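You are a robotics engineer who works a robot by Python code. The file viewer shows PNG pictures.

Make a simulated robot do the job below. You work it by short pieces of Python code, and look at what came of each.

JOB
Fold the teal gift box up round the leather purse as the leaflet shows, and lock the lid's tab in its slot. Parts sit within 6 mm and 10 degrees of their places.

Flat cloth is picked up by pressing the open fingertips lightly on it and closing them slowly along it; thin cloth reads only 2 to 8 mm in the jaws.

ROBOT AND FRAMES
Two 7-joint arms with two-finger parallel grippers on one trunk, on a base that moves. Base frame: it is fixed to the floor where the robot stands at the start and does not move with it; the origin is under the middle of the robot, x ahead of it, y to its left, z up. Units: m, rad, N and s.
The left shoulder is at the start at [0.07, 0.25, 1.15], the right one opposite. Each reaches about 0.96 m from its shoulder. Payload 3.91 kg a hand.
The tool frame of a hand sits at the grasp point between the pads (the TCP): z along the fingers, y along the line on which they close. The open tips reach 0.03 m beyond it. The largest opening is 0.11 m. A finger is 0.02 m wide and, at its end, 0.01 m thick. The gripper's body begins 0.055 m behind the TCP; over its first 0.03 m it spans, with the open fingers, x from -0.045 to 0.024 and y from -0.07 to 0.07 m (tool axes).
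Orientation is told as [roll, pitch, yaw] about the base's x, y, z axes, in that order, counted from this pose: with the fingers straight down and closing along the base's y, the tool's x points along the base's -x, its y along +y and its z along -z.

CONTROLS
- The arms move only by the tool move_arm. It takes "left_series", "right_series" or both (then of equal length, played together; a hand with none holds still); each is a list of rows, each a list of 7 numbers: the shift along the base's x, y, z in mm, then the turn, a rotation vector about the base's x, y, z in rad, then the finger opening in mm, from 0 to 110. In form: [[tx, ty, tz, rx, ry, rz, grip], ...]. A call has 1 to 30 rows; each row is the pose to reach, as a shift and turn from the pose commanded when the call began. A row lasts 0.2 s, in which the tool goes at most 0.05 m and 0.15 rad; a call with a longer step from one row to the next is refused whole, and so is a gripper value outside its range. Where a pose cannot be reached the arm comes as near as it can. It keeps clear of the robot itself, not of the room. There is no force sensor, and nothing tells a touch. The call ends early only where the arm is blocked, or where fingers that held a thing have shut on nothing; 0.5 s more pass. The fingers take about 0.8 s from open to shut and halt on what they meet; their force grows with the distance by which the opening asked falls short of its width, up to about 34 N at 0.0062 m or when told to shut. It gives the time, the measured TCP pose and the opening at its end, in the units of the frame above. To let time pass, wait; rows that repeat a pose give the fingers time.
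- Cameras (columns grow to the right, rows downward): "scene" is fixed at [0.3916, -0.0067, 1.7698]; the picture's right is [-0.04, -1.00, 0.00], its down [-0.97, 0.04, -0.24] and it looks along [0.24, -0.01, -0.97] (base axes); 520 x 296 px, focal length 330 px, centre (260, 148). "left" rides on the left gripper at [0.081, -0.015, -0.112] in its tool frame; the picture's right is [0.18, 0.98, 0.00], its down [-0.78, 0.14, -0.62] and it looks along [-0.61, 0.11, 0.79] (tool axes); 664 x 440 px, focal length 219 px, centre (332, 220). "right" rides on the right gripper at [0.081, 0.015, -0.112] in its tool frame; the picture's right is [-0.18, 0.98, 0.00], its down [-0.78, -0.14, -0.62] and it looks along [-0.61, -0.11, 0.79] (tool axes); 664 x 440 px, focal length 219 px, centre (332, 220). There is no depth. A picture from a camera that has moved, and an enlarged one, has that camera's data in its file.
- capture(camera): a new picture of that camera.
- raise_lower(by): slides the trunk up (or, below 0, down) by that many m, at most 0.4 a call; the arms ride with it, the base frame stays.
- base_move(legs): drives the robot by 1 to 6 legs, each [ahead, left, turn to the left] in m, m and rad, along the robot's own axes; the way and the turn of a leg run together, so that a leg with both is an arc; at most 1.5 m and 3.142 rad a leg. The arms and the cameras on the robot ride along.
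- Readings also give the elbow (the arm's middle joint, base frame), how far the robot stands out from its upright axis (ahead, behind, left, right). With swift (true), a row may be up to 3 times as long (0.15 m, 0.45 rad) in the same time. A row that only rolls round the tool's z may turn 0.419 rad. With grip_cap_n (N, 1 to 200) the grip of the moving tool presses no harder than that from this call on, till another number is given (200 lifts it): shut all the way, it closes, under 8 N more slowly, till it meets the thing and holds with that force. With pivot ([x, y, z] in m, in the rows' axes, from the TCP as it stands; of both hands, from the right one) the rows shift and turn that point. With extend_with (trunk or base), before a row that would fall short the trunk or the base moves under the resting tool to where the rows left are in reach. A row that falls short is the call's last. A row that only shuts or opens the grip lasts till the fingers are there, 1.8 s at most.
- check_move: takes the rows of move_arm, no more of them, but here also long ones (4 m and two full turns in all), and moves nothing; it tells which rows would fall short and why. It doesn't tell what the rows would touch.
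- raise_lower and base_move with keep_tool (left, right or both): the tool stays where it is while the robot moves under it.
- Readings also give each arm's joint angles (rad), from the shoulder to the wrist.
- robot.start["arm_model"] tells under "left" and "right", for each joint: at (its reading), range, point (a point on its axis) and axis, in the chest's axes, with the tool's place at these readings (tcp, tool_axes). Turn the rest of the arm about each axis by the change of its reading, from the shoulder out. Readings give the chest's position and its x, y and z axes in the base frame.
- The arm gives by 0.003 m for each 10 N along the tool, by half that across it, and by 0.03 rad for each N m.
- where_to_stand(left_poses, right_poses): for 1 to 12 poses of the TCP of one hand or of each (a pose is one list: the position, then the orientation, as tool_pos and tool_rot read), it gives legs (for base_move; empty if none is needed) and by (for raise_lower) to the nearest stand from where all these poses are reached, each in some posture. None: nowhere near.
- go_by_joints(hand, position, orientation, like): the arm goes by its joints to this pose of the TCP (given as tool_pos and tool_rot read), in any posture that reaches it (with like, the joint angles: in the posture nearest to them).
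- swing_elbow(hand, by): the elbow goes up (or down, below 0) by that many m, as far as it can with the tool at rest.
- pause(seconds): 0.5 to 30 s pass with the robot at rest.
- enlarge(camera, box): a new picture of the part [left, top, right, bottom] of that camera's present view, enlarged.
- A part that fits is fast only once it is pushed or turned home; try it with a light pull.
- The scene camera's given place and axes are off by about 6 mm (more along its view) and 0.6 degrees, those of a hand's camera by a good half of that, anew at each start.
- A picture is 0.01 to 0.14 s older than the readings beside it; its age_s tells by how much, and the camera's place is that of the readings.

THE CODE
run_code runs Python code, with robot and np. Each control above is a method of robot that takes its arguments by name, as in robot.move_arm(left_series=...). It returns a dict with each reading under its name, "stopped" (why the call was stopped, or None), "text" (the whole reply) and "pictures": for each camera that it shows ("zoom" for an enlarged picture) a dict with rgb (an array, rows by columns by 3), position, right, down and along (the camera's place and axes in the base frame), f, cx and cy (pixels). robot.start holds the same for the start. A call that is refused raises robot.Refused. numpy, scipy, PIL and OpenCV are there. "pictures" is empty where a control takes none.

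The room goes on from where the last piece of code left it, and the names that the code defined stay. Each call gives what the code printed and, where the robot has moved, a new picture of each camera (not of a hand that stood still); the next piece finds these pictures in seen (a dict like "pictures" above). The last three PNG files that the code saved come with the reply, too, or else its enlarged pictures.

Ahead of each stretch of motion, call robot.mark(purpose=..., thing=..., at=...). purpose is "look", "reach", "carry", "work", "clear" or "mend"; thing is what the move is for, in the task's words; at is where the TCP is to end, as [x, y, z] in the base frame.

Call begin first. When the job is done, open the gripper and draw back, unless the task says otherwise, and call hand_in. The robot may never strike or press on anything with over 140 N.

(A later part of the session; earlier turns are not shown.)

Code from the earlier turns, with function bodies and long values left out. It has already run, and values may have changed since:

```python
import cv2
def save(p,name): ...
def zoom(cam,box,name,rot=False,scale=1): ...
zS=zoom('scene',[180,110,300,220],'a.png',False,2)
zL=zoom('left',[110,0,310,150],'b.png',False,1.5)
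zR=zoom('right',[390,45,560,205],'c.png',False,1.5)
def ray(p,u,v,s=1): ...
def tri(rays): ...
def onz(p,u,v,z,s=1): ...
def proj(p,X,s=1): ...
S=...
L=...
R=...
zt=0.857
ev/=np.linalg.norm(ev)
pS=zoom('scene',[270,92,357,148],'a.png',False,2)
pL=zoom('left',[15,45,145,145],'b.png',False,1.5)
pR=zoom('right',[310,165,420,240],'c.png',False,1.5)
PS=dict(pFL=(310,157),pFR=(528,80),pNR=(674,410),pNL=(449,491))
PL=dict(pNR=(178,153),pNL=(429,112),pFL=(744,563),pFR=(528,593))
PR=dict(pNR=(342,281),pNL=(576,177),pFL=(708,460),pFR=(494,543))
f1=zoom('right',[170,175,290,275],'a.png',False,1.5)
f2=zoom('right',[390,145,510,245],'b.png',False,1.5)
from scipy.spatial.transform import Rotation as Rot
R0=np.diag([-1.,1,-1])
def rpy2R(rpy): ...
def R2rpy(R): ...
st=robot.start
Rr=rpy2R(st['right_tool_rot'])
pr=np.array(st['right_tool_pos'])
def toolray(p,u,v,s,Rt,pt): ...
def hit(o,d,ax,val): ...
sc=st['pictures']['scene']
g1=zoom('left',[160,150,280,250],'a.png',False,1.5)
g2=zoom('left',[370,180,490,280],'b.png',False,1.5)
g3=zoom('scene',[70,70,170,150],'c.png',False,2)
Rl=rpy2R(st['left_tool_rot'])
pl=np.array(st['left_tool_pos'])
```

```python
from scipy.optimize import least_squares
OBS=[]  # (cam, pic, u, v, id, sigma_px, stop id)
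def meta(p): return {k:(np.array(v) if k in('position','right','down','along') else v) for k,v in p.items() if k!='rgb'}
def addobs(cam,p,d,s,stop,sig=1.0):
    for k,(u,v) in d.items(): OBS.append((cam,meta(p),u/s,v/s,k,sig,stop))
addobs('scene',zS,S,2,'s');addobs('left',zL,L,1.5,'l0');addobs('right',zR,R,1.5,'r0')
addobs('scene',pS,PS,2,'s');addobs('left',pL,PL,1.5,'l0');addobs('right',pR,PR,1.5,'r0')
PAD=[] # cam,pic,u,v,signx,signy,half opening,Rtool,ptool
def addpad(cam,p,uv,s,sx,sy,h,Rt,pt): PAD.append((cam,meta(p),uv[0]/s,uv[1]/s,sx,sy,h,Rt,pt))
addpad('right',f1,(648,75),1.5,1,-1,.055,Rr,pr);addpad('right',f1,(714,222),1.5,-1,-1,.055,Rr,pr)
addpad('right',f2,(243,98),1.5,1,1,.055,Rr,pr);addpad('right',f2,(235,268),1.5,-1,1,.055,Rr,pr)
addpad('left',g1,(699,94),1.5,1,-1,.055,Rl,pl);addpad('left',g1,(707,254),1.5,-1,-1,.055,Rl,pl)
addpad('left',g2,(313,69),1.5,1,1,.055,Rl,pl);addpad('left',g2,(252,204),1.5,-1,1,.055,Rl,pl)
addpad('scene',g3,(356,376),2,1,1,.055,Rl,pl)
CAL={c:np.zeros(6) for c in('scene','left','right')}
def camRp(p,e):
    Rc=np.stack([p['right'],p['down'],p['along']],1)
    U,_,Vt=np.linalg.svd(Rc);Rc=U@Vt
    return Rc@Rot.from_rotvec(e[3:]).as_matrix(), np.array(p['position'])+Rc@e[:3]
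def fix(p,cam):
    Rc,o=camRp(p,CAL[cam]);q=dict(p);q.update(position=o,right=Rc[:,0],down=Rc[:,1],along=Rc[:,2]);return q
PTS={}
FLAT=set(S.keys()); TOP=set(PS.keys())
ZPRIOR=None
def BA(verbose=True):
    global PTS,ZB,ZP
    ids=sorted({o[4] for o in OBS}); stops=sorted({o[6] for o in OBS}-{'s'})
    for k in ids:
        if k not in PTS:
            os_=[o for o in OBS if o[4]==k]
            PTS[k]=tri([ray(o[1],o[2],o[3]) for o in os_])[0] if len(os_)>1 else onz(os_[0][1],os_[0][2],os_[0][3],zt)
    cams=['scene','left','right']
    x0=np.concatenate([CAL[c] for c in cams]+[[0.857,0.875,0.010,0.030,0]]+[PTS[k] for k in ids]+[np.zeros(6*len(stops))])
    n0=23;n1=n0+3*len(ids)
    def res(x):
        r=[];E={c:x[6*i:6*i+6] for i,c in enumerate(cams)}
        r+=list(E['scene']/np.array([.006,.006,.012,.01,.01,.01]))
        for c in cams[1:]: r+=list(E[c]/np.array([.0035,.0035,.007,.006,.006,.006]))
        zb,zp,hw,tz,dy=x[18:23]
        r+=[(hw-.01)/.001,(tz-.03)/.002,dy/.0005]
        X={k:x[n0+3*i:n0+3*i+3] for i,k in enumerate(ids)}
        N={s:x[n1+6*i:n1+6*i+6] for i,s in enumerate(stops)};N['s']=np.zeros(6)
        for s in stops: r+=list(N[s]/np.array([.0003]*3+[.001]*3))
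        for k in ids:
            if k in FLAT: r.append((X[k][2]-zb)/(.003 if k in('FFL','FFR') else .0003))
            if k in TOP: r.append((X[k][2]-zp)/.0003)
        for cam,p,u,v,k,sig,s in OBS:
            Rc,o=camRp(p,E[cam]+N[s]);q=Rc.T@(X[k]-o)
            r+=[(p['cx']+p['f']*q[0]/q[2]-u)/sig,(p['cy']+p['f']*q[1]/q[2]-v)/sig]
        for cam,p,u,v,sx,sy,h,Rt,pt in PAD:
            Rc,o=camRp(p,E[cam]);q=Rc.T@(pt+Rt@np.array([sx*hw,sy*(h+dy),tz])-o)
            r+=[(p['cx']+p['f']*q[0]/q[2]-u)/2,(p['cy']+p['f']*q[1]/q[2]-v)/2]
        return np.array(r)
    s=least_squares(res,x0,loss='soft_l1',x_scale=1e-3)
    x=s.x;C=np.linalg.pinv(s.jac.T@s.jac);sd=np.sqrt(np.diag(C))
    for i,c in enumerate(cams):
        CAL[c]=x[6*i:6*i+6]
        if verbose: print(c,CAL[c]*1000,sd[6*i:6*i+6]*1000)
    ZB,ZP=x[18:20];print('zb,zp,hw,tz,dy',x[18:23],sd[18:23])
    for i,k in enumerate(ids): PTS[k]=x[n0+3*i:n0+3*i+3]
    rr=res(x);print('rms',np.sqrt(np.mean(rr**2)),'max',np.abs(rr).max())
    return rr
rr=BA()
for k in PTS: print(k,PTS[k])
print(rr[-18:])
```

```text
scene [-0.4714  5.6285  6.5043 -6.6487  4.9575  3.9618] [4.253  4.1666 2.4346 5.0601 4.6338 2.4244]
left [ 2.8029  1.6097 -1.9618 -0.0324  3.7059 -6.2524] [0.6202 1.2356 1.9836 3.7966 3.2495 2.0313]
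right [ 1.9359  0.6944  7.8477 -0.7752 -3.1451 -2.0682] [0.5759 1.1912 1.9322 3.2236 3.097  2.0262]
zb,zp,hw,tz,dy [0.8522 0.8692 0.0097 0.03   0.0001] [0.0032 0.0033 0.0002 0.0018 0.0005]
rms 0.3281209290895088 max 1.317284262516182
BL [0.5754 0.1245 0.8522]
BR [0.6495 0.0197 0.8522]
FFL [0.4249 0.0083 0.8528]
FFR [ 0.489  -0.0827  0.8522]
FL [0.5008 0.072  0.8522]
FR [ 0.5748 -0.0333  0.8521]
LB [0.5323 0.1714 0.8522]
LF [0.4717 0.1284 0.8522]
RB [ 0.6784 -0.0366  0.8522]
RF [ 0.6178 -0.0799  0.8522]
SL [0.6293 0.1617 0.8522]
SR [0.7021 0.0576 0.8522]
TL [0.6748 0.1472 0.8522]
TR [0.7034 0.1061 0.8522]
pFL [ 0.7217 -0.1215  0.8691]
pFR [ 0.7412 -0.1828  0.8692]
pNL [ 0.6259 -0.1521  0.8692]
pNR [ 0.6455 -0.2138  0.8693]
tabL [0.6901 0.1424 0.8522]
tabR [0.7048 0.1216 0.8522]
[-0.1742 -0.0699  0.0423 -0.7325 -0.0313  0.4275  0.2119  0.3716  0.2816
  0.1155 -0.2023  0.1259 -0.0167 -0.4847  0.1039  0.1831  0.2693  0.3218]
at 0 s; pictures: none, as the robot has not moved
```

```python
from scipy.spatial.transform import Slerp
from scipy.interpolate import PchipInterpolator, CubicSpline
D=np.radians
CMD={'left':dict(p=pl.copy(),R=rpy2R([0,0,0]),g=110.),'right':dict(p=pr.copy(),R=rpy2R([0,0,0]),g=110.)}
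LAST=st
LOG=[]
def torows(hand,poses):
    c=CMD[hand]
    return [[*map(float,(p-c['p'])*1000),*map(float,Rot.from_matrix(R@c['R'].T).as_rotvec()),float(np.clip(g,0,110))] for p,R,g in poses]
def report(r,hands=('left','right')):
    for h in hands:
        dp=(np.array(r[h+'_tool_pos'])-CMD[h]['p'])*1000
        dr=Rot.from_matrix(rpy2R(r[h+'_tool_rot'])@CMD[h]['R'].T).as_rotvec()
        print(h,r[h+'_tool_pos'],r[h+'_tool_rot'],'open',r[h+'_opening'],'err mm',np.round(dp,1),'mrad',np.round(dr*1000),'q',r[h+'_joint angles'],'elbow',r[h+'_elbow'])
    print('t',r['time_s'],'stopped',r['stopped'],'chest',r['chest position'])
def play(left=None,right=None,**kw):
    global LAST
    seq={h:s for h,s in(('left',left),('right',right)) if s is not None}
    n=max(len(s) for s in seq.values())
    for h in seq: seq[h]=list(seq[h])+[seq[h][-1]]*(n-len(seq[h]))
    for i in range(0,n,30):
        r=robot.move_arm(**{h+'_series':torows(h,s[i:i+30]) for h,s in seq.items()},**kw)
        LAST=r
        for h,s in seq.items():
            p,R,g=s[i:i+30][-1];CMD[h]=dict(p=np.array(p),R=np.array(R),g=g)
        LOG.append(({h:dict(CMD[h]) for h in CMD},{k:v for k,v in r.items() if k!='pictures'}))
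        if r['stopped']:
            print('STOPPED',r['text']);break
    report(r,seq.keys())
    return r
def check(left=None,right=None):
    seq={h:s for h,s in(('left',left),('right',right)) if s is not None}
    n=max(len(s) for s in seq.values())
    for h in seq:
        s=list(seq[h])+[seq[h][-1]]*(n-len(seq[h]))
        if n>30: s=[s[int(round(i))] for i in np.linspace(0,n-1,30)]
        seq[h]=s
    r=robot.check_move(**{h+'_series':torows(h,s) for h,s in seq.items()});print(r['text'][:900]);return r
def cur(h): return (CMD[h]['p'],CMD[h]['R'],CMD[h]['g'])
def path(way,n=None,vmax=0.04,wmax=0.13,ease=True):
    # smooth path through waypoints (p,R,g); first is the start
    ps=np.array([w[0] for w in way]);Rs=Rot.from_matrix([w[1] for w in way]);gs=np.array([w[2] for w in way],float)
    d=[max(np.linalg.norm(ps[i+1]-ps[i])/vmax,(Rs[i+1]*Rs[i].inv()).magnitude()/wmax,0.3) for i in range(len(way)-1)]
    t=np.concatenate([[0],np.cumsum(d)])
    fp=PchipInterpolator(t,ps);fr=Slerp(t,Rs);fg=PchipInterpolator(t,gs)
    m=n or int(np.ceil(t[-1]))+(1 if ease else 0)
    while True:
        w=np.ones(m)
        if ease and m>2: w[0]=w[-1]=0.5
        s=np.minimum(np.cumsum(w)/w.sum()*t[-1],t[-1])
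        out=[(fp(x),fr(x).as_matrix(),float(fg(x))) for x in s]
        al=[way[0]]+out
        if all(np.linalg.norm(al[i+1][0]-al[i][0])<0.049 and Rot.from_matrix(al[i+1][1]@al[i][1].T).magnitude()<0.147 for i in range(m)): return out
        m+=1
pc=np.mean([PTS[k] for k in PS],0)
dl=PTS['pFL']+PTS['pFR']-PTS['pNL']-PTS['pNR'];pyaw=np.arctan2(dl[1],dl[0]);print(pc,np.degrees(pyaw))
Rp=rpy2R([0,0,pyaw])
tgt=np.array([pc[0],pc[1],0.945])
seq=path([cur('right'),(np.array([pc[0]-0.03,pc[1]-0.006,1.0]),rpy2R([0,0,pyaw*0.9]),110),(tgt,Rp,110)])
check(right=seq)
robot.mark(purpose='reach',thing='leather purse',at=[float(pc[0]),float(pc[1]),0.885])
r=play(right=seq)
print(r['pictures'].keys())
```

```text
[ 0.6836 -0.1675  0.8692] 17.7990180770987
every row is in reach
right [0.6801, -0.1705, 0.9457] [-0.003, 0.006, 0.308] open 0.1101 err mm [-3.5 -3.   0.7] mrad [-5.  5. -3.] q [1.578, 0.543, -1.611, 1.415, -1.562, 1.539, -2.576] elbow [0.4214, -0.4404, 1.1512]
t 3.1 stopped None chest [0.0046, 0.0006, 1.1492]
dict_keys([])
at 3 s; pictures: scene, right
```

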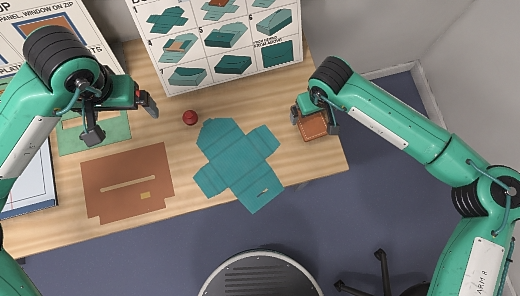

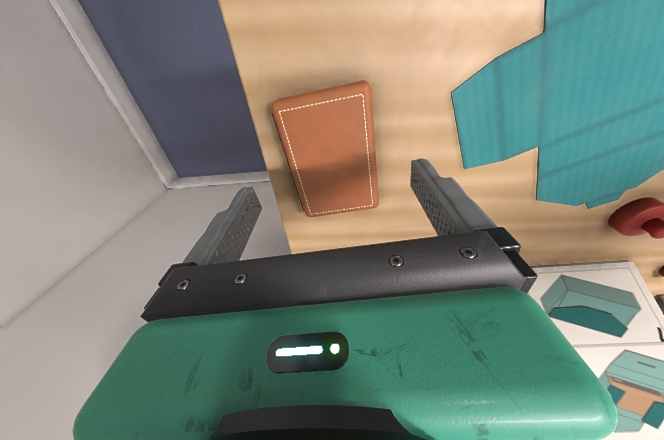

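```python
r=robot.capture(camera='right');print(r['text']);print(meta(r['pictures']['right']))
h1=zoom('right',[220,70,450,225],'a.png',False,1.5)
h2=zoom('right',[400,15,664,220],'b.png',False,1.5)
print(meta(h1),meta(h2))
```

```text
taken
{'position': array([ 0.5988, -0.1802,  1.0582]), 'right': array([-0.128 ,  0.9918, -0.0034]), 'down': array([0.7841, 0.1033, 0.6119]), 'along': array([ 0.6073,  0.0758, -0.7909]), 'f': 219.3, 'cx': 332.0, 'cy': 220.0, 'age_s': 0.117}
{'position': array([ 0.5988, -0.1802,  1.0582]), 'right': array([-0.128 ,  0.9918, -0.0034]), 'down': array([0.7841, 0.1033, 0.6119]), 'along': array([ 0.6073,  0.0758, -0.7909]), 'f': 622.6, 'cx': 323.5, 'cy': 425.8, 'age_s': 0.117} {'position': array([ 0.5988, -0.1802,  1.0582]), 'right': array([-0.128 ,  0.9918, -0.0034]), 'down': array([0.7841, 0.1033, 0.6119]), 'along': array([ 0.6073,  0.0758, -0.7909]), 'f': 470.7, 'cx': -48.6, 'cy': 440.0, 'age_s': 0.117}
at 3 s; pictures: a.png, b.png
```

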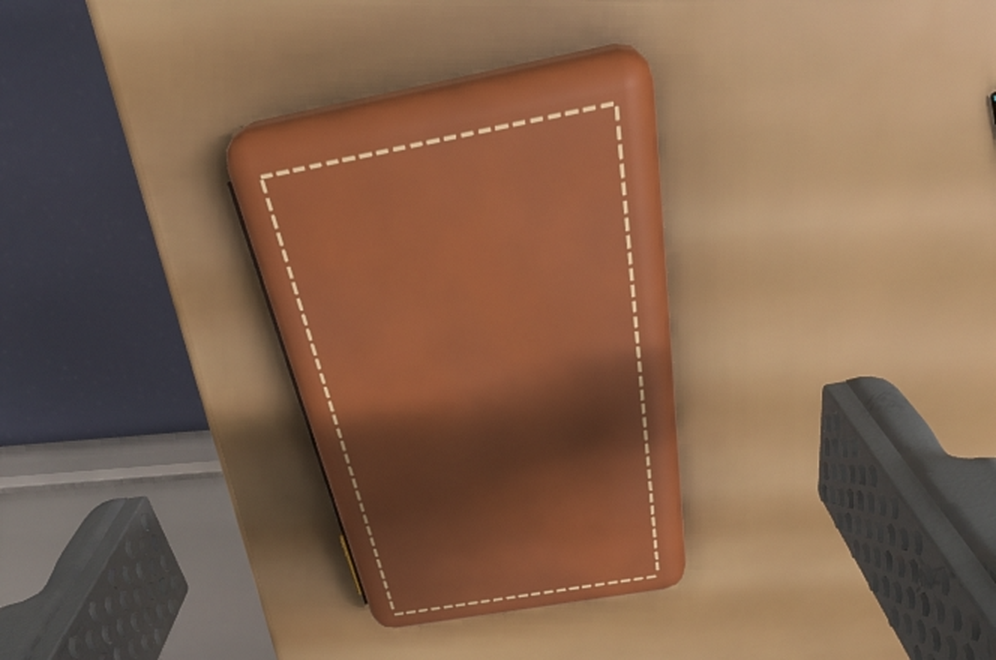

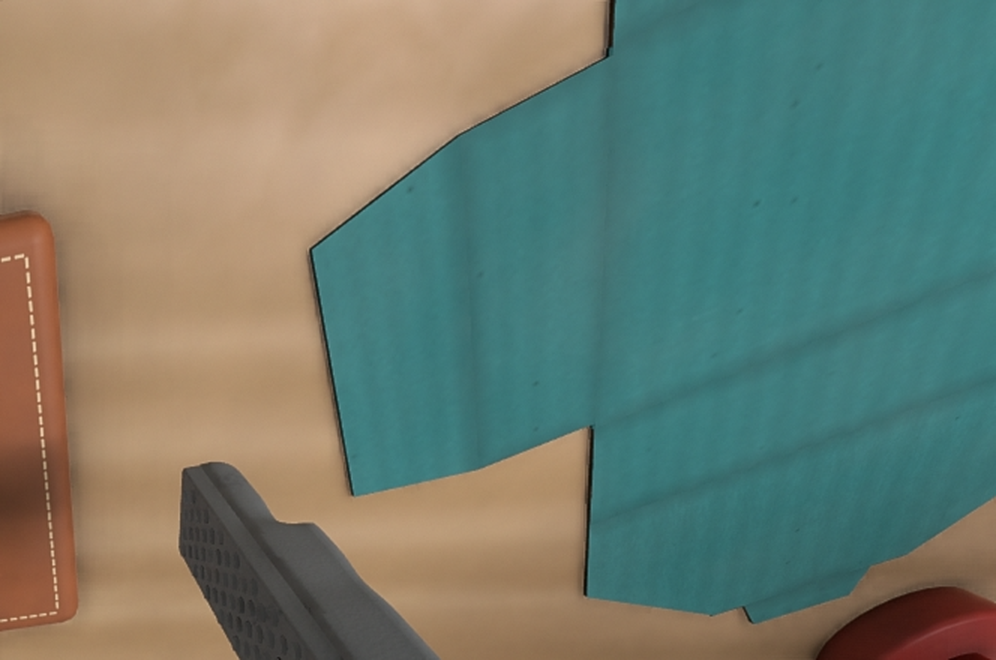

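```python
print(LAST['text'])
addobs('right',h1,dict(pNR=(262,177),pNL=(616,103),pFL=(658,576),pFR=(394,615)),1.5,'r1')
addobs('right',h2,dict(RF=(313,250),RB=(354,496),BR=(593,426),FR=(610,57),SR=(588,595),TR=(713,614),tabR=(754,622),tabL=(850,595)),1.5,'r1')
rr=BA()
for k in PTS: print(k,PTS[k])
q=fix(h2,'right')
# thickness from the dark edge
im=np.asarray(h2['rgb']).astype(int)
print(im[240,214:226].tolist())
print(im[340,388:398].tolist())
a=onz(q,221.5,240.5,ZB)
print(proj(q,a),proj(q,a-[0,0,0.001]),proj(q,a+0.01*ev))
```

```text
time_s: 3.1
left_tool_pos: [0.6188, 0.249, 1.1669]
left_tool_rot: [-0.001, 0.001, -0.001]
left_opening: 0.11
left_joint angles: [1.705, 0.698, -1.215, 1.534, -1.477, 2.012, -2.267]
left_elbow: [0.385, 0.4933, 1.201]
right_tool_pos: [0.6801, -0.1705, 0.9457]
right_tool_rot: [-0.003, 0.006, 0.308]
right_opening: 0.1101
right_joint angles: [1.578, 0.543, -1.611, 1.415, -1.562, 1.539, -2.576]
right_elbow: [0.4214, -0.4404, 1.1512]
right joints allow a turn about the tool's z of: [5.585, -0.349]
trunk travel left (down, up): [-0.585, 0.355]
robot x, y, heading: [0.0015, 0.0012, -0.004]
stands out: [0.736, 0.29, 0.577, 0.514]
chest position: [0.0046, 0.0006, 1.1492]
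chest axes: [[1.0, 0.0, -0.0046], [0.0, 1.0, -0.0003], [0.0046, 0.0003, 1.0]]
scene [-0.7378  6.2668  6.022  -5.5926  5.3241  3.8992] [4.3075 3.9006 2.3982 4.3086 4.5577 2.1127]
left [ 2.3151  1.312  -1.7483 -1.7639  6.2557 -5.4393] [0.4418 1.1688 1.9487 2.7397 2.2329 1.627 ]
right [ 2.2908  0.7616  7.9605 -0.4571 -5.2502 -2.3031] [0.3593 1.1428 1.9063 2.1714 1.8098 1.8221]
zb,zp,hw,tz,dy [0.8495 0.8662 0.0097 0.0299 0.    ] [0.0022 0.0023 0.0002 0.0018 0.0005]
rms 0.3717703300014264 max 1.1938446953612356
BL [0.5762 0.1248 0.8495]
BR [0.6506 0.0197 0.8495]
FFL [0.425  0.0084 0.8506]
FFR [ 0.4894 -0.0829  0.8497]
FL [0.5014 0.0724 0.8495]
FR [ 0.5758 -0.0332  0.8496]
LB [0.5329 0.1718 0.8496]
LF [0.4722 0.129  0.8495]
RB [ 0.6798 -0.0372  0.8494]
RF [ 0.6188 -0.0801  0.8495]
SL [0.6304 0.1621 0.8495]
SR [0.7033 0.0577 0.8495]
TL [0.6761 0.1476 0.8495]
TR [0.705  0.1059 0.8493]
pFL [ 0.7232 -0.122   0.8662]
pFR [ 0.743  -0.1838  0.8662]
pNL [ 0.6271 -0.1528  0.8662]
pNR [ 0.6469 -0.2146  0.8663]
tabL [0.6914 0.143  0.8497]
tabR [0.7061 0.1218 0.8495]
[[157, 128, 100], [144, 117, 92], [123, 100, 80], [95, 79, 62], [80, 73, 62], [22, 31, 26], [44, 75, 73], [82, 131, 131], [73, 130, 131], [70, 128, 128], [69, 127, 128], [70, 127, 128]]
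[[148, 122, 96], [124, 100, 77], [119, 100, 82], [51, 40, 27], [16, 17, 10], [42, 63, 61], [79, 121, 121], [65, 118, 119], [59, 115, 115], [60, 114, 114]]
[221.5 240.5] [220.4154 239.8239] [225.4674 262.5554]
at 3 s; pictures: none, as the robot has not moved
```

```python
def sync(h,r=None):
    r=r or LAST
    CMD[h]['p']=np.array(r[h+'_tool_pos']);CMD[h]['R']=rpy2R(r[h+'_tool_rot'])
sync('right')
pc=np.mean([PTS[k] for k in PS],0)
gp=np.array([pc[0],pc[1],0.8828])
seq=path([cur('right'),(gp,Rp,100)],vmax=0.025)
r=play(right=seq)
G0=np.array(r['right_tool_pos'])
r=play(right=[(gp,Rp,60)],grip_cap_n=15)
G1=np.array(r['right_tool_pos']);GR1=rpy2R(r['right_tool_rot'])
c0=np.mean([PTS[k] for k in('BL','BR','FL','FR','LB','LF','RB','RF')],0)
eu=PTS['RB']+PTS['RF']-PTS['LB']-PTS['LF'];eu[2]=0;eu/=np.linalg.norm(eu);ev=np.cross([0,0,1],eu)
yawU=np.arctan2(eu[1],eu[0]);print(c0,np.degrees(yawU))
if 0.07<r['right_opening']<0.085:
    robot.mark(purpose='carry',thing='leather purse',at=[float(c0[0]),float(c0[1]),0.885])
    seq=path([cur('right'),(gp+[-0.004,0.008,0.03],Rp,60),((gp+c0)/2*[1,1,0]+[0,0,0.945],rpy2R([0,0,(pyaw+yawU)/2]),60),(np.array([c0[0],c0[1],0.915]),rpy2R([0,0,yawU]),60)])
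    r=play(right=seq)
```

```text
right [0.6848, -0.1675, 0.8832] [0.006, -0.005, 0.315] open 0.099 err mm [-0.2  0.8  0.4] mrad [ 7. -3.  4.] q [1.491, 0.525, -1.637, 1.379, -1.62, 1.443, -2.597] elbow [0.4233, -0.4316, 1.1209]
t 4.5 stopped None chest [0.0046, 0.0008, 1.1492]
right [0.6851, -0.1678, 0.8836] [0.005, -0.004, 0.314] open 0.0795 err mm [0.1 0.5 0.8] mrad [ 6. -2.  3.] q [1.492, 0.525, -1.637, 1.379, -1.621, 1.443, -2.595] elbow [0.4276, -0.4363, 1.1231]
t 5.9 stopped None chest [0.0045, 0.0006, 1.1492]
[0.576  0.0459 0.8495] -54.918068138450835
right [0.5797, 0.0475, 0.9131] [0.006, -0.006, -0.957] open 0.0794 err mm [ 3.7  1.6 -1.9] mrad [-1. -8.  2.] q [1.517, 0.195, -1.613, 1.525, -1.635, 1.51, -0.852] elbow [0.4639, -0.3094, 1.1302]
t 8.8 stopped None chest [0.0048, 0.001, 1.1499]
at 9 s; pictures: scene, right
```

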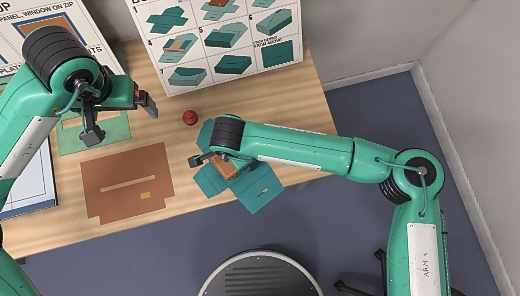

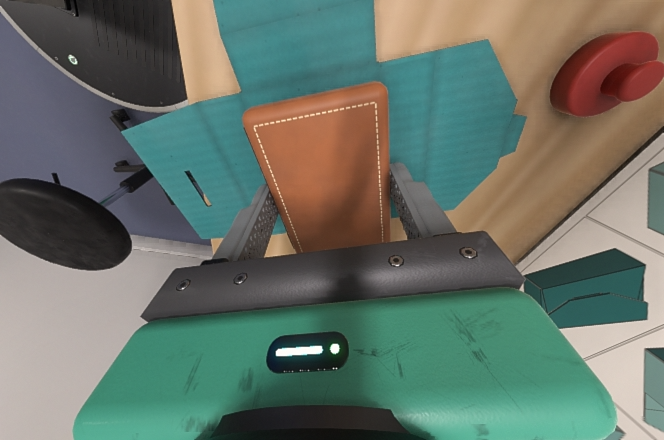

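```python
k1=zoom('right',[100,70,330,245],'a.png',False,1.5)
k2=zoom('right',[330,25,560,215],'b.png',False,1.5)
k3=zoom('left',[110,0,310,150],'c.png',False,1.5)
```

```text
at 9 s; pictures: a.png, b.png, c.png
```

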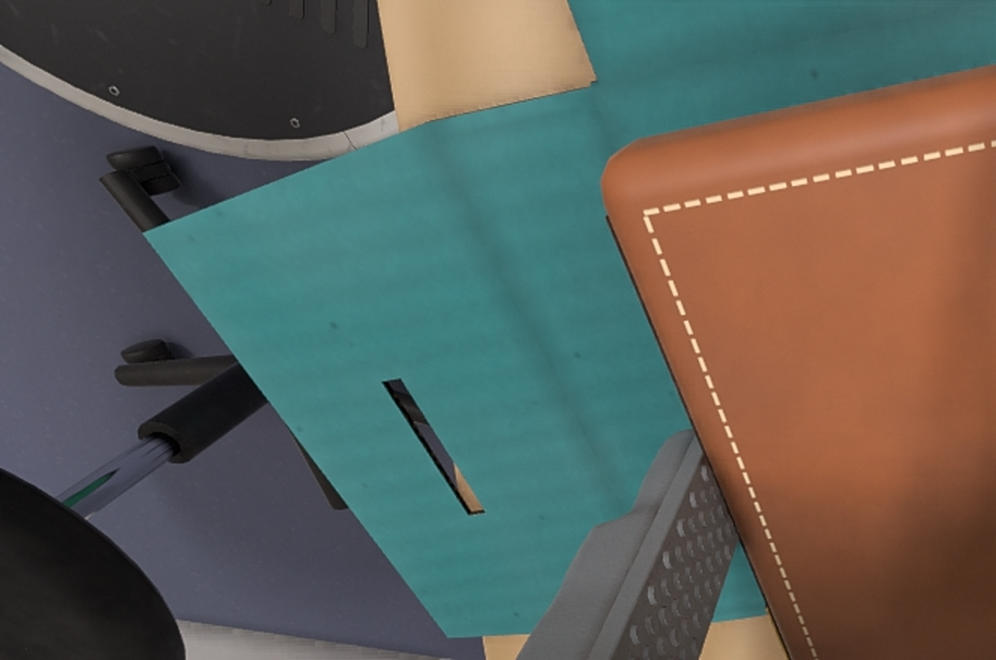

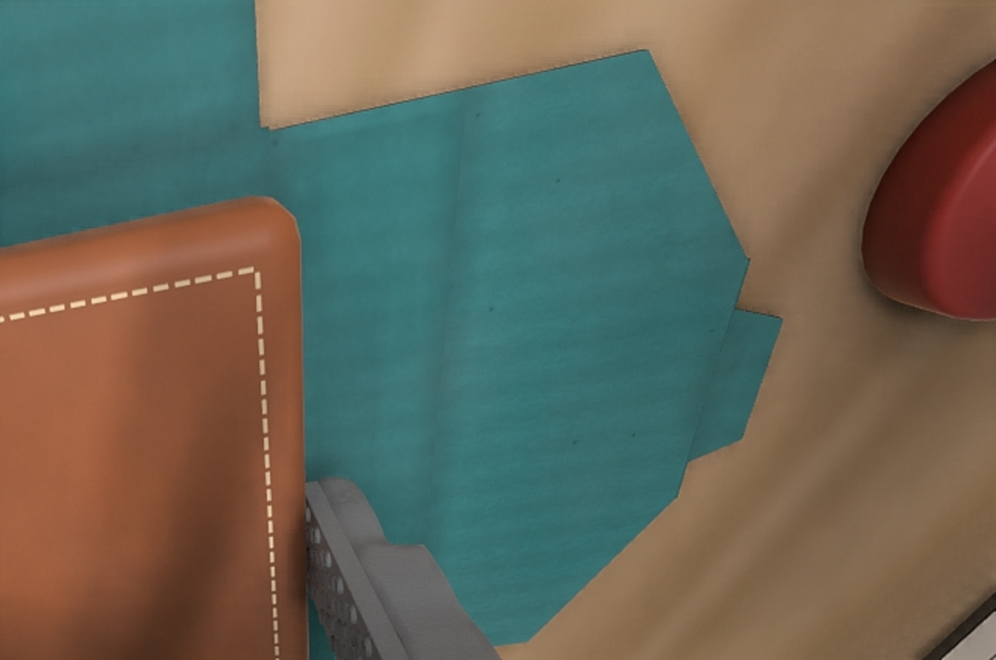

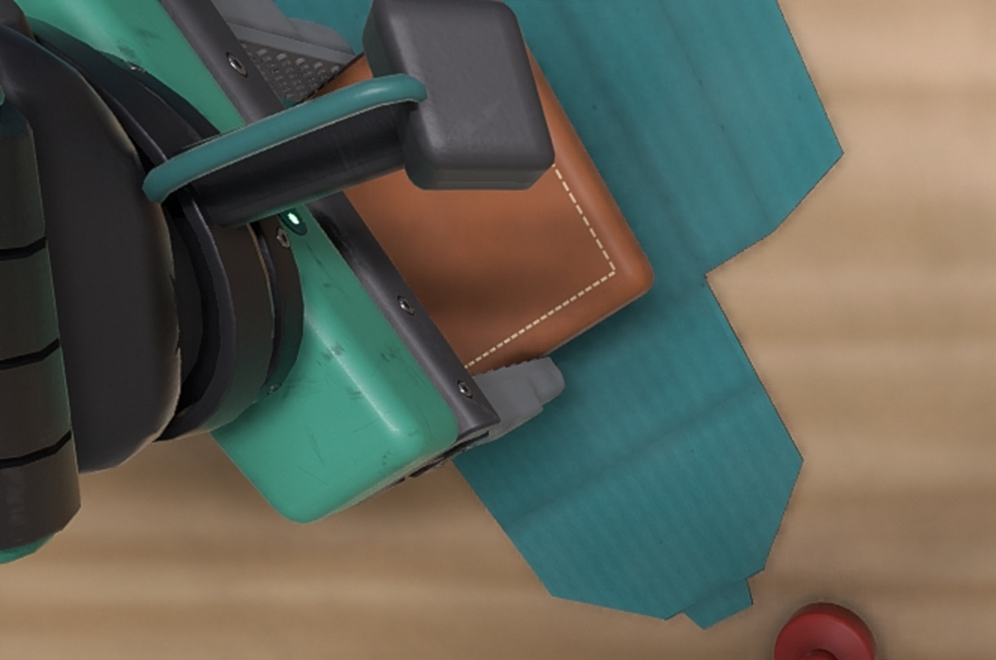

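```python
addobs('right',k1,dict(FL=(595,83),FFL=(143,233),FFR=(447,638)),1.5,'r2',1.3)
addobs('right',k2,dict(BL=(263,128),SL=(648,50),TL=(749,260),tabL=(782,319),tabR=(743,439),TR=(677,497),SR=(528,642)),1.5,'r2',1.3)
addobs('left',k3,dict(BL=(706,276),LB=(843,153),SL=(803,461),SR=(552,595),TL=(764,570),TR=(667,619),tabL=(752,604),tabR=(704,629)),1.5,'l1')
rr=BA()
def setframe():
    global c0,eu,ev,yawU,MB
    c0=np.mean([PTS[k] for k in('BL','BR','FL','FR','LB','LF','RB','RF')],0)
    eu=PTS['RB']+PTS['RF']-PTS['LB']-PTS['LF'];eu[2]=0;eu/=np.linalg.norm(eu);ev=np.cross([0,0,1],eu)
    yawU=np.arctan2(eu[1],eu[0]);MB=np.stack([eu,ev,[0,0,1]],1);print(c0,np.degrees(yawU))
setframe()
def toB(X): return MB.T@(np.array(X)-c0)*1000
def fromB(b): return c0+MB@np.array(b,float)/1000
for k in S: print(k,np.round(toB(PTS[k]),1))
q1=fix(k1,'right');q2=fix(k2,'right')
for n,q,uv in [('slot',q1,(382,382)),('slot',q1,(400,379)),('slot',q1,(467,515)),('slot',q1,(485,513)),('fcrease',q1,(428,122)),('baseFL',q1,(597,81)),('fwallL',q1,(590,87)),('fwallcrease',q1,(603,150)),('bcrease',q2,(464,92)),('bcrease',q2,(432,480)),('tabbase',q2,(736,309)),('tabbase',q2,(687,461)),('baseBL',q2,(261,127)),('bwall',q2,(270,130))]:
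    print(n,np.round(toB(onz(q,*uv,ZB,1.5)),1))
zp=ZP+LAST['right_tool_pos'][2]-G1[2]
print('purse',toB(onz(q1,646,213,zp,1.5)),toB(onz(q2,257,269,zp,1.5)),toB(tri([ray(q2,257,269,1.5),ray(fix(k3,'left'),615,271,1.5)])[0]))
print('tcp',toB(LAST['right_tool_pos']))
q=fix(h2,'right')
for uv in [(461,135),(480,468)]: print(toB(onz(q,*uv,ZB,1.5)))
```

```text
scene [-2.1146  7.5542  6.1017 -3.8092  7.221   4.6515] [4.3474 3.8933 2.2972 4.1832 4.6063 2.0743]
left [ 2.1771  1.2869 -1.9917 -2.3775  6.8933 -4.6271] [0.4794 1.159  1.7636 2.4231 2.4401 1.6636]
right [ 2.4675  0.7426  7.375  -1.3754 -6.8238 -1.9815] [0.3442 1.1404 1.6503 1.9881 1.6314 1.751 ]
zb,zp,hw,tz,dy [0.8499 0.8667 0.0097 0.0298 0.0001] [0.002  0.002  0.0002 0.0018 0.0003]
rms 0.4292438349388174 max 1.3613866309469935
[0.5763 0.0454 0.8499] -54.93611515745409
BL [-64.5  45.7  -0. ]
BR [64.4 45.9 -0. ]
FR [ 64.6 -45.6   0.1]
FL [-64.4 -45.7   0. ]
LB [-127.8   37.     0. ]
LF [-127.6  -37.1    0. ]
RB [127.6  37.2  -0.1]
RF [127.6 -37.4   0. ]
FFL [ -56.1 -144.6    0. ]
FFR [  55.5 -144.8   -0.2]
SL [-63.7 111.5   0. ]
SR [ 63.6 111.1   0. ]
TL [-25.6 140.   -0.1]
TR [ 25.4 139.9  -0.2]
tabL [-12.9 150.1   0.1]
tabR [ 12.9 150.3  -0. ]
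slot [ -18.2 -116.7   -0. ]
slot [ -18.1 -112.4   -0. ]
slot [  18.1 -117.    -0. ]
slot [  18.3 -112.3   -0. ]
fcrease [-63.5 -78.1  -0. ]
baseFL [-64.2 -45.   -0. ]
fwallL [-63.5 -46.6  -0. ]
fwallcrease [-53.4 -48.7  -0. ]
bcrease [-63.   81.1  -0. ]
bcrease [10.7 81.6 -0. ]
tabbase [-16.4 140.   -0. ]
tabbase [ 16.5 139.4  -0. ]
baseBL [-64.3  45.6  -0. ]
bwall [-63.6  47.2  -0. ]
purse [-50.9812 -27.7163  46.3221] [-50.9534  36.7659  46.3221] [-51.7974  36.1462  50.909 ]
tcp [ 0.2748  3.9607 63.179 ]
[ 93.3161 -45.6384  -0.0069]
[93.1033 44.538  -0.0069]
at 9 s; pictures: none, as the robot has not moved
```

```python
sync('right')
Rpl=rpy2R([0,0,yawU])
tp=fromB([0.6,-0.5,0]);tp[2]=0.8847
r=play(right=path([cur('right'),(tp,Rpl,60)],n=3))
print(toB(r['right_tool_pos']))
```

```text
right [0.5734, 0.0448, 0.8871] [0.003, 0.0, -0.954] open 0.0794 err mm [-2.8  0.1  2.4] mrad [ 2. -2.  5.] q [1.482, 0.201, -1.635, 1.531, -1.66, 1.482, -0.85] elbow [0.4665, -0.3082, 1.1137]
t 9.7 stopped None chest [0.0047, 0.001, 1.1499]
[-1.1345 -2.747  37.179 ]
at 10 s; pictures: scene, right
```

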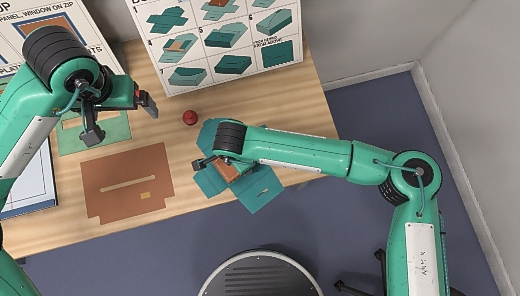

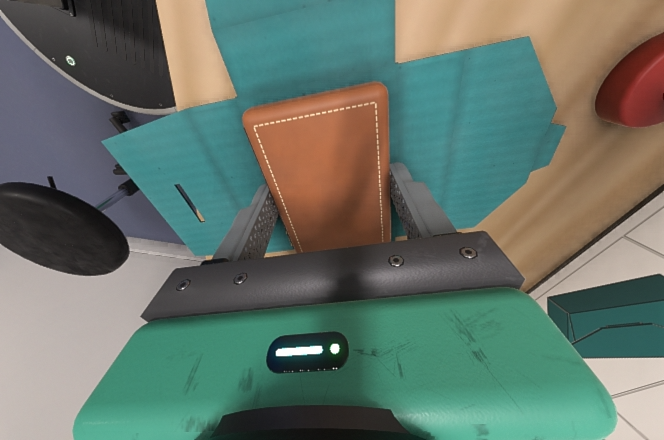

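```python
CMD['right']['p']=np.array(LAST['right_tool_pos'])
r=play(right=[(tp,Rpl,60)])
print(toB(r['right_tool_pos']))
robot.mark(purpose='clear',thing='leather purse',at=[float(tp[0]),float(tp[1]),0.93])
r=play(right=[(tp,Rpl,96)])
def Rside(dirdeg,lean,roll=0):
    # hand stands at outward direction dirdeg (box frame, 0=+u, 90=+v), camera on the inner side; lean outward in deg
    return Rot.from_euler('z',yawU+D(dirdeg)).as_matrix()@Rot.from_euler('y',D(lean)).as_matrix()@Rot.from_euler('x',D(roll)).as_matrix()@R0
def poseAt(b,R,g,local=(10,0,30)):
    return (fromB(b)-R@np.array(local)/1000,R,g)
pR=poseAt([137,0,14],Rside(0,0),30);pLf=poseAt([-137,0,14],Rside(180,0),30)
sR=path([cur('right'),(tp+[0,0,0.035],Rpl,96),poseAt([90,0,48],Rside(0,0),50),pR],vmax=0.03)
sL=path([cur('left'),poseAt([-150,15,120],Rside(150,0),50),pLf])
print(len(sR),len(sL))
check(left=sL,right=sR)
print(LAST['text'])
```

```text
right [0.5766, 0.0454, 0.8852] [0.003, -0.003, -0.955] open 0.0794 err mm [0.4 0.7 0.5] mrad [-1. -4.  4.] q [1.48, 0.199, -1.639, 1.522, -1.665, 1.478, -0.855] elbow [0.4638, -0.3109, 1.1107]
t 10.2 stopped None chest [0.0044, 0.0004, 1.1507]
[ 0.2128  0.2169 35.279 ]
right [0.5766, 0.0466, 0.8843] [-0.005, 0.0, -0.957] open 0.0964 err mm [ 0.4  1.9 -0.4] mrad [-3.  4.  2.] q [1.478, 0.197, -1.637, 1.515, -1.658, 1.482, -0.86] elbow [0.4666, -0.3097, 1.1144]
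t 10.8 stopped None chest [0.0049, 0.0004, 1.1506]
8 18
every row is in reach
time_s: 10.8
left_tool_pos: [0.6196, 0.2502, 1.1676]
left_tool_rot: [-0.001, 0.001, -0.001]
left_opening: 0.11
left_joint angles: [1.705, 0.698, -1.215, 1.532, -1.478, 2.012, -2.267]
left_elbow: [0.3867, 0.4946, 1.2016]
right_tool_pos: [0.5766, 0.0466, 0.8843]
right_tool_rot: [-0.005, 0.0, -0.957]
right_opening: 0.0964
right_joint angles: [1.478, 0.197, -1.637, 1.515, -1.658, 1.482, -0.86]
right_elbow: [0.4666, -0.3097, 1.1144]
right joints allow a turn about the tool's z of: [3.84, -2.094]
trunk travel left (down, up): [-0.585, 0.355]
robot x, y, heading: [0.0015, 0.0012, -0.004]
stands out: [0.677, 0.29, 0.577, 0.374]
chest position: [0.0049, 0.0004, 1.1506]
chest axes: [[1.0, 0.0, -0.0045], [0.0, 1.0, -0.001], [0.0045, 0.001, 1.0]]
at 11 s; pictures: scene, right
```

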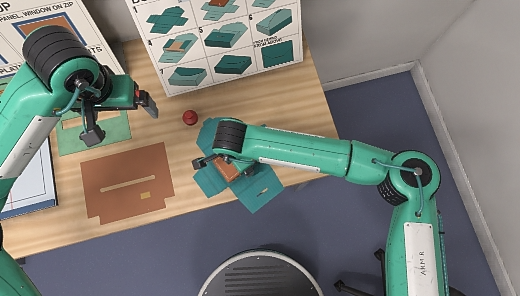

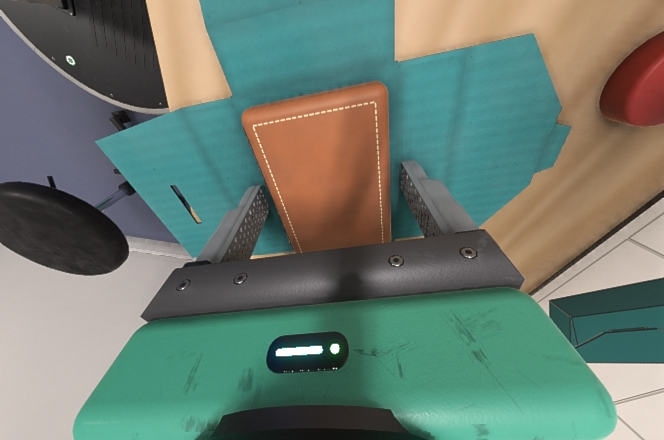

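```python
MOUNT={}
for h,(Rt,pt) in dict(left=(Rl,pl),right=(Rr,pr)).items():
    Rc,o=camRp(st['pictures'][h],np.zeros(6));MOUNT[h]=(Rt.T@Rc,Rt.T@(o-pt));print(MOUNT[h])
def toolFromCam(h,p):
    Rc,o=camRp(p,np.zeros(6));Rt=Rc@MOUNT[h][0].T;return o-Rt@MOUNT[h][1],Rt
for p,i in((h1,0),(k1,3),(seen['right'],-1)):
    pt,Rt=toolFromCam('right',p);print(pt,R2rpy(Rt),LOG[i][1]['right_tool_pos'],LOG[i][1]['right_tool_rot'])
pR=poseAt([136,0,10],Rside(0,-1.5),30);pLf=poseAt([-136,0,10],Rside(180,-1.5),30)
sR=path([cur('right'),(tp+[0,0,0.032],Rpl,96),poseAt([95,0,46],Rside(0,0),50),poseAt([130,0,28],Rside(0,-1),32),pR],n=14,vmax=0.03)
sL=path([cur('left'),poseAt([-155,15,110],Rside(155,0),50),pLf])
robot.mark(purpose='reach',thing='side flaps of the teal gift box',at=[float(x) for x in pR[0]])
r=play(left=sL,right=sR)
```

```text
(array([[ 0.1793, -0.7758, -0.605 ],
       [ 0.9838,  0.1402,  0.1117],
       [-0.0018, -0.6152,  0.7884]]), array([ 0.0812, -0.0146, -0.1101]))
(array([[-0.1789, -0.7746, -0.6067],
       [ 0.9839, -0.1408, -0.1104],
       [ 0.    , -0.6166,  0.7873]]), array([ 0.0813,  0.0139, -0.1131]))
[ 0.6799 -0.1692  0.9446] [-0.0022  0.0064  0.3083] [0.6801, -0.1705, 0.9457] [-0.003, 0.006, 0.308]
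[0.5799 0.0482 0.9116] [ 0.0092 -0.0031 -0.9555] [0.5797, 0.0475, 0.9131] [0.006, -0.006, -0.957]
[0.5784 0.0446 0.8822] [-0.0042  0.0013 -0.9542] [0.5766, 0.0466, 0.8843] [-0.005, 0.0, -0.957]
left [0.4938, 0.1649, 0.8898] [0.002, -0.027, 2.184] open 0.0297 err mm [ 0.9  0.6 -0.4] mrad [-0.  2.  1.] q [1.574, 0.745, -1.759, 2.044, -1.646, 1.429, 0.342] elbow [0.3759, 0.5067, 1.149]
right [0.6599, -0.0735, 0.8897] [-0.008, -0.026, -0.959] open 0.0296 err mm [ 0.2 -0.1 -0.5] mrad [-4.  7. -0.] q [1.494, 0.368, -1.628, 1.4, -1.653, 1.491, -1.145] elbow [0.4483, -0.3759, 1.1182]
t 15.7 stopped None chest [0.0065, 0.0002, 1.1492]
at 16 s; pictures: scene, right, left
```

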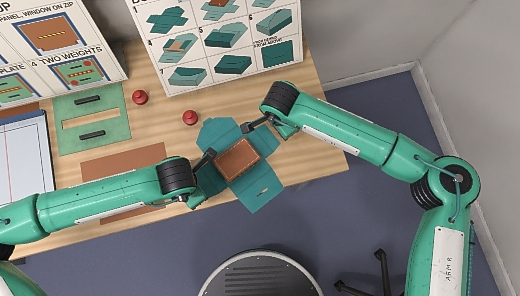

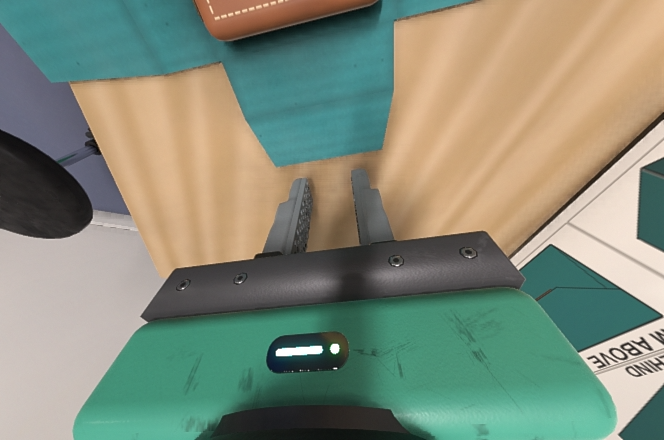

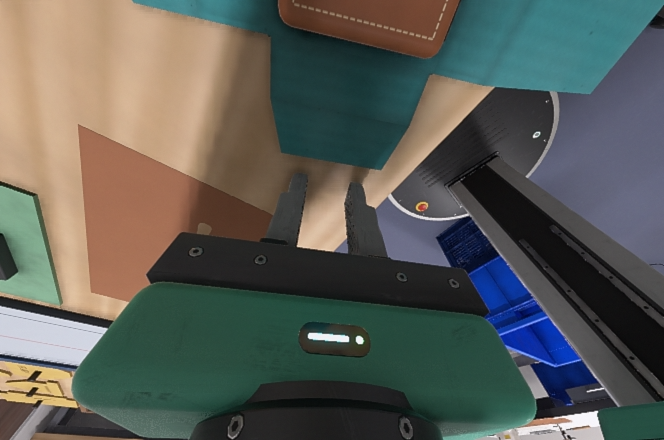

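```python
m1=zoom('right',[180,0,470,200],'a.png',False,1.5)
m2=zoom('left',[200,10,490,210],'b.png',False,1.5)
m3=zoom('scene',[180,110,300,220],'c.png',False,2)
```

```text
at 16 s; pictures: a.png, b.png, c.png
```

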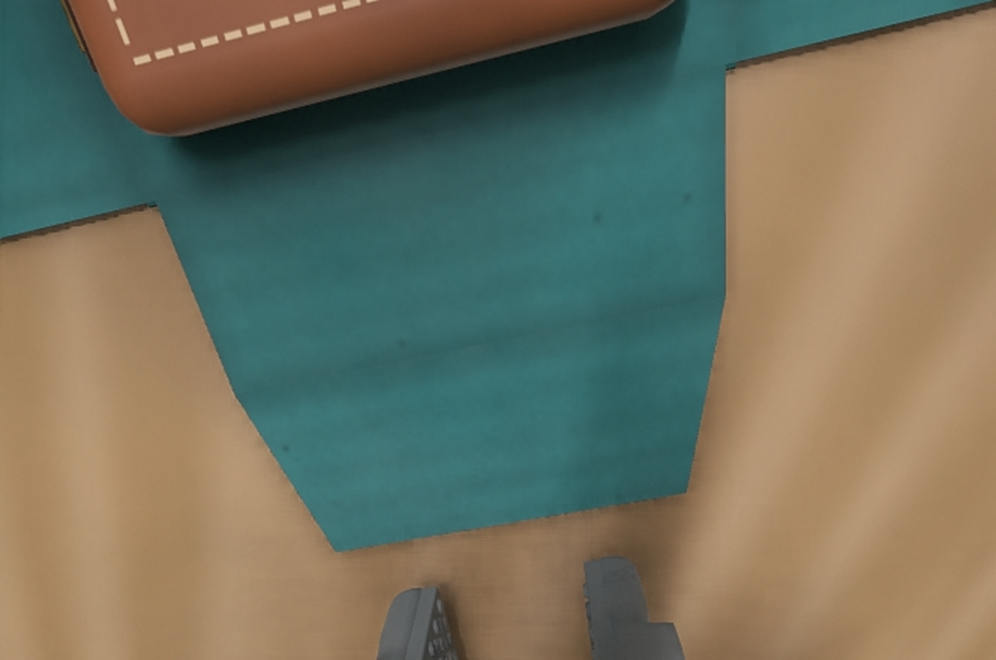

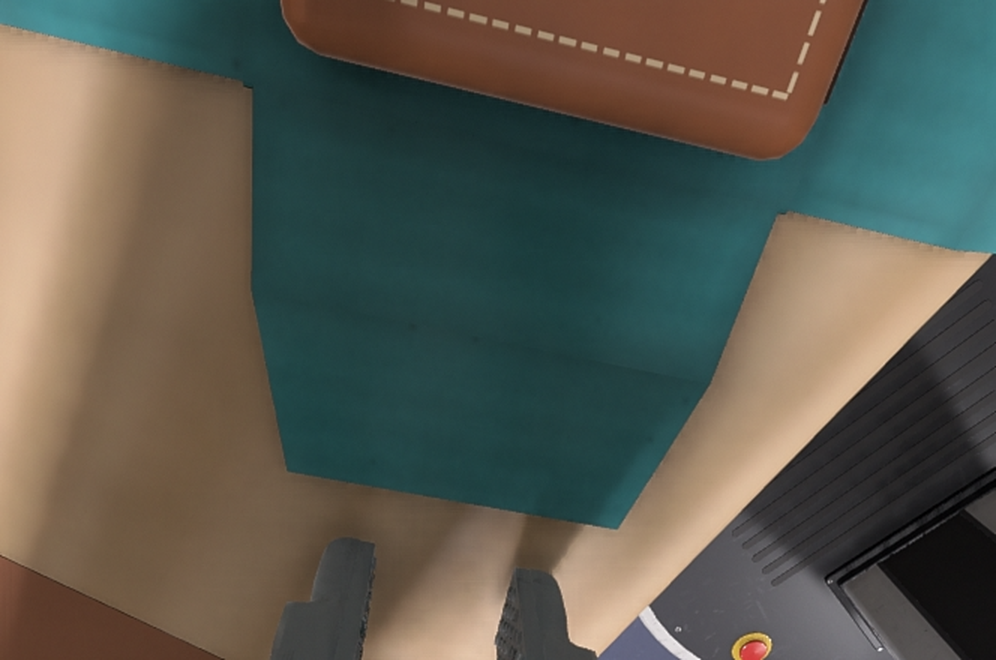

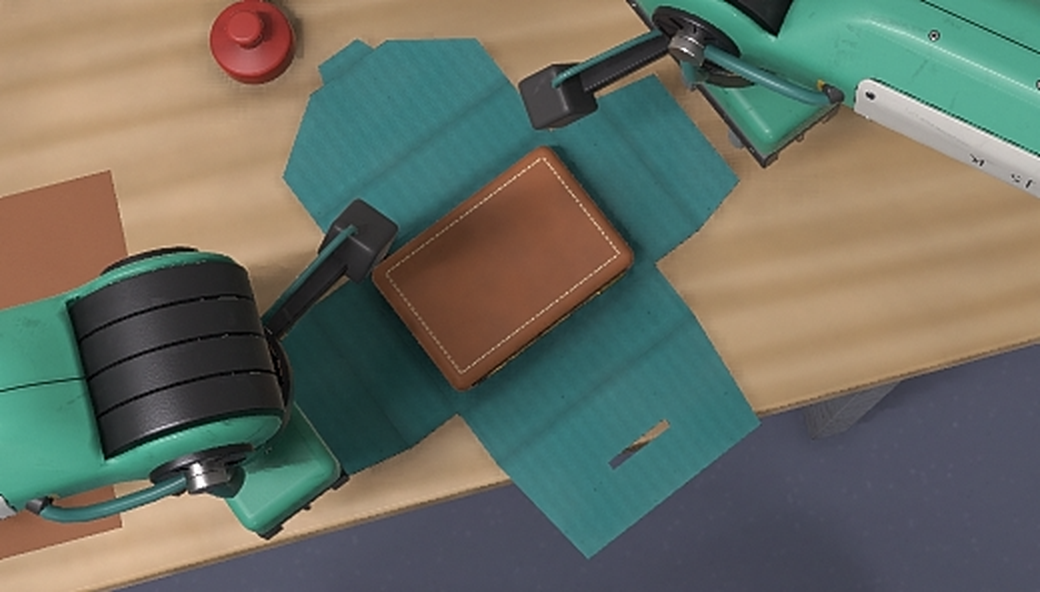

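```python
def nominal(h):
    s=1 if h=='right' else -1
    M=np.array([[-0.1791*s,-0.7752,-0.6058],[0.9838,-0.1405*s,-0.111*s],[-0.0009*s*0,-0.6159,0.7878]])
    U,_,Vt=np.linalg.svd(M);return U@Vt,np.array([0.081,0.0148*s,-0.112])
def inTool(p,h):
    M,o=nominal(h);q=meta(p);q.update(position=o,right=M[:,0],down=M[:,1],along=M[:,2]);return q
PAD=[(c,inTool(p,c),u,v,sx,sy,h,np.eye(3),np.zeros(3)) for c,p,u,v,sx,sy,h,Rt,pt in PAD if c!='scene']
import inspect
# shift of the blank, from the scene camera
def tealmask(p):
    a=np.asarray(p['rgb']).astype(np.float32);return np.clip((a[...,1]-a[...,0]+5)/50,0,1)
A_,B_=tealmask(zS),tealmask(m3)
for name,sl in dict(lid=np.s_[10:100,135:250],front=np.s_[200:290,240:395]).items():
    W=np.eye(2,3,dtype=np.float32);cv2.findTransformECC(A_[sl].copy(),B_[sl].copy(),W,cv2.MOTION_TRANSLATION)
    q=fix(zS,'scene');sh=onz(q,250+W[0,2],150+W[1,2],ZB)-onz(q,250,150,ZB);print(name,W[:,2],sh)
def shifted(p): q=meta(p);q['position']=q['position']-sh;return q
addobs('right',shifted(m1),dict(FR=(157,204),BR=(727,66),RF=(336,552),RB=(687,492)),1.5,'r3',1.5)
addobs('left',shifted(m2),dict(BL=(250,86),FL=(781,212),LB=(288,471),LF=(619,529)),1.5,'l3',1.5)
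def BA(verbose=True):
    global PTS,ZB,ZP,NS
    ids=sorted({o[4] for o in OBS}); stops=sorted({o[6] for o in OBS}-{'s'})
    cams=['scene','left','right']
    x0=np.concatenate([CAL[c] for c in cams]+[[ZB,ZP,0.010,0.030,0]]+[PTS[k] for k in ids]+[np.zeros(6*len(stops))])
    n0=23;n1=n0+3*len(ids)
    def res(x):
        r=[];E={c:x[6*i:6*i+6] for i,c in enumerate(cams)}
        r+=list(E['scene']/np.array([.006,.006,.012,.01,.01,.01]))
        for c in cams[1:]: r+=list(E[c]/np.array([.0035,.0035,.007,.006,.006,.006]))
        zb,zp,hw,tz,dy=x[18:23]
        r+=[(hw-.01)/.001,(tz-.03)/.002,dy/.0005]
        X={k:x[n0+3*i:n0+3*i+3] for i,k in enumerate(ids)}
        N={s:x[n1+6*i:n1+6*i+6] for i,s in enumerate(stops)};N['s']=np.zeros(6)
        for s in stops: r+=list(N[s]/np.array([.0008]*3+[.002]*3))
        for k in ids:
            if k in FLAT: r.append((X[k][2]-zb)/(.001 if k in('FFL','FFR') else .0003))
            if k in TOP: r.append((X[k][2]-zp)/.0003)
        for cam,p,u,v,k,sig,s in OBS:
            Rc,o=camRp(p,E[cam]+N[s]);q=Rc.T@(X[k]-o)
            r+=[(p['cx']+p['f']*q[0]/q[2]-u)/sig,(p['cy']+p['f']*q[1]/q[2]-v)/sig]
        for cam,p,u,v,sx,sy,h,Rt,pt in PAD:
            Rc,o=camRp(p,E[cam]);q=Rc.T@(pt+Rt@np.array([sx*hw,sy*(h+dy),tz])-o)
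            r+=[(p['cx']+p['f']*q[0]/q[2]-u)/2,(p['cy']+p['f']*q[1]/q[2]-v)/2]
        return np.array(r)
    s=least_squares(res,x0,loss='soft_l1',x_scale=1e-3)
    x=s.x;C=np.linalg.pinv(s.jac.T@s.jac);sd=np.sqrt(np.diag(C))
    for i,c in enumerate(cams):
        CAL[c]=x[6*i:6*i+6]
        if verbose: print(c,CAL[c]*1000,sd[6*i:6*i+6]*1000)
    ZB,ZP=x[18:20];print('zb,zp,hw,tz,dy',x[18:23],sd[18:23])
    for i,k in enumerate(ids): PTS[k]=x[n0+3*i:n0+3*i+3]
    NS={s_:x[n1+6*i:n1+6*i+6] for i,s_ in enumerate(stops)}
    rr=res(x);print('rms',np.sqrt(np.mean(rr**2)),'max',np.abs(rr).max())
    return rr
rr=BA();setframe();c0=c0+sh
for k in S: print(k,np.round(toB(PTS[k]),1),end=' ')
print()
for h,p,s in(('right',m1,'r3'),('left',m2,'l3')):
    Rc,o=camRp(p,CAL[h]+NS[s]);Rm,om=camRp(inTool(p,h),CAL[h])
    Rt=Rc@Rm.T;pt=o-Rt@om
    for y in(-.015,.015):
        loc=np.array([.0097,y,.03])
        print(h,'vision',toB(pt+Rt@loc),'reading',toB(np.array(LAST[h+'_tool_pos'])+rpy2R(LAST[h+'_tool_rot'])@loc),'cmd',toB(CMD[h]['p']+CMD[h]['R']@loc))
```

```text
lid [-0.4796 -1.8969] [0.002  0.0004 0.    ]
front [-0.0745 -1.4167] [0.0015 0.     0.    ]
scene [-2.5855  3.117   2.8954 -9.1043  7.8524  3.8015] [5.1118 5.7091 2.5507 6.0621 5.3482 2.2322]
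left [ 3.2765  0.0389 -2.482  -2.471   3.9793 -6.4955] [0.5339 1.1829 1.7086 3.0944 2.714  1.9957]
right [ 1.5348  1.6113  5.4319 -0.9091 -5.7131 -2.2617] [0.4159 1.1558 1.6591 2.607  2.1518 1.8464]
zb,zp,hw,tz,dy [0.8516 0.8684 0.0098 0.0299 0.0006] [0.002  0.0021 0.0002 0.0018 0.0004]
rms 0.3784418140635528 max 1.233414024497566
[0.5752 0.0454 0.8516] -54.87108887610965
BL [-65.4  44.5  -0. ] BR [63.5 44.6 -0. ] FR [ 63.6 -46.8  -0. ] FL [-65.4 -47.    0. ] LB [-128.6   36.     0.1] LF [-128.5  -38.6    0. ] RB [127.   36.   -0.1] RF [127.  -38.7   0. ] FFL [ -57.1 -146.1    0. ] FFR [  54.6 -146.3   -0.1] SL [-64.6 110.2   0.1] SR [ 62.8 109.7   0.1] TL [-26.5 138.7  -0. ] TR [ 24.5 138.6  -0.2] tabL [-13.8 148.7   0.2] tabR [ 12.  148.9   0. ] 
right vision [135.8958 -15.603    7.4504] reading [136.2124 -15.6664   7.9555] cmd [136.0463 -15.5205   8.3055]
right vision [135.9055  14.3958   7.1911] reading [136.2582  14.3326   7.7156] cmd [136.0804  14.4795   8.3055]
left vision [-136.3701   15.7988    9.0572] reading [-136.5178   15.8353    7.8957] cmd [-136.5192   14.7889    8.3055]
left vision [-136.4292  -14.2011    9.0908] reading [-136.5135  -14.1647    7.9557] cmd [-136.5533  -15.2111    8.3055]
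at 16 s; pictures: none, as the robot has not moved
```

```python
def tipB(h,r=None,loc=(10,0,30)):
    r=r or LAST
    return toB(np.array(r[h+'_tool_pos'])+rpy2R(r[h+'_tool_rot'])@np.array(loc)/1000)
OFF={'left':np.zeros(3),'right':np.zeros(3)}
def both(lst,g=30):
    sR=[poseAt(np.array([u,0,z])+OFF['right'],Rside(0,l),g) for u,z,l in lst]
    sL=[poseAt(np.array([-u,0,z])+OFF['left'],Rside(180,l),g) for u,z,l in lst]
    return dict(left=sL,right=sR)
r=play(**both([(132.5,1,-1.5),(131,-3.0,-1.5)]))
print(tipB('left'),tipB('right'))
n1=zoom('right',[260,130,410,230],'a.png',False,1.5)
n2=zoom('left',[255,130,405,230],'b.png',False,1.5)
```

```text
left [0.4966, 0.1603, 0.8812] [0.002, -0.027, 2.184] open 0.0297 err mm [0.5 0.2 2.3] mrad [-0.  2.  0.] q [1.555, 0.731, -1.766, 2.028, -1.667, 1.415, 0.346] elbow [0.3805, 0.5037, 1.1411]
right [0.6595, -0.0697, 0.8806] [-0.005, -0.03, -0.959] open 0.0297 err mm [ 2.1 -0.5  1.7] mrad [-6.  2. -1.] q [1.482, 0.36, -1.634, 1.396, -1.665, 1.478, -1.136] elbow [0.4544, -0.3746, 1.1164]
t 16.5 stopped None chest [0.0061, -0.0002, 1.1493]
[-130.8424    0.4784   -0.6824] [132.7185   1.2828  -1.3095]
at 16 s; pictures: scene, right, left, a.png, b.png
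```

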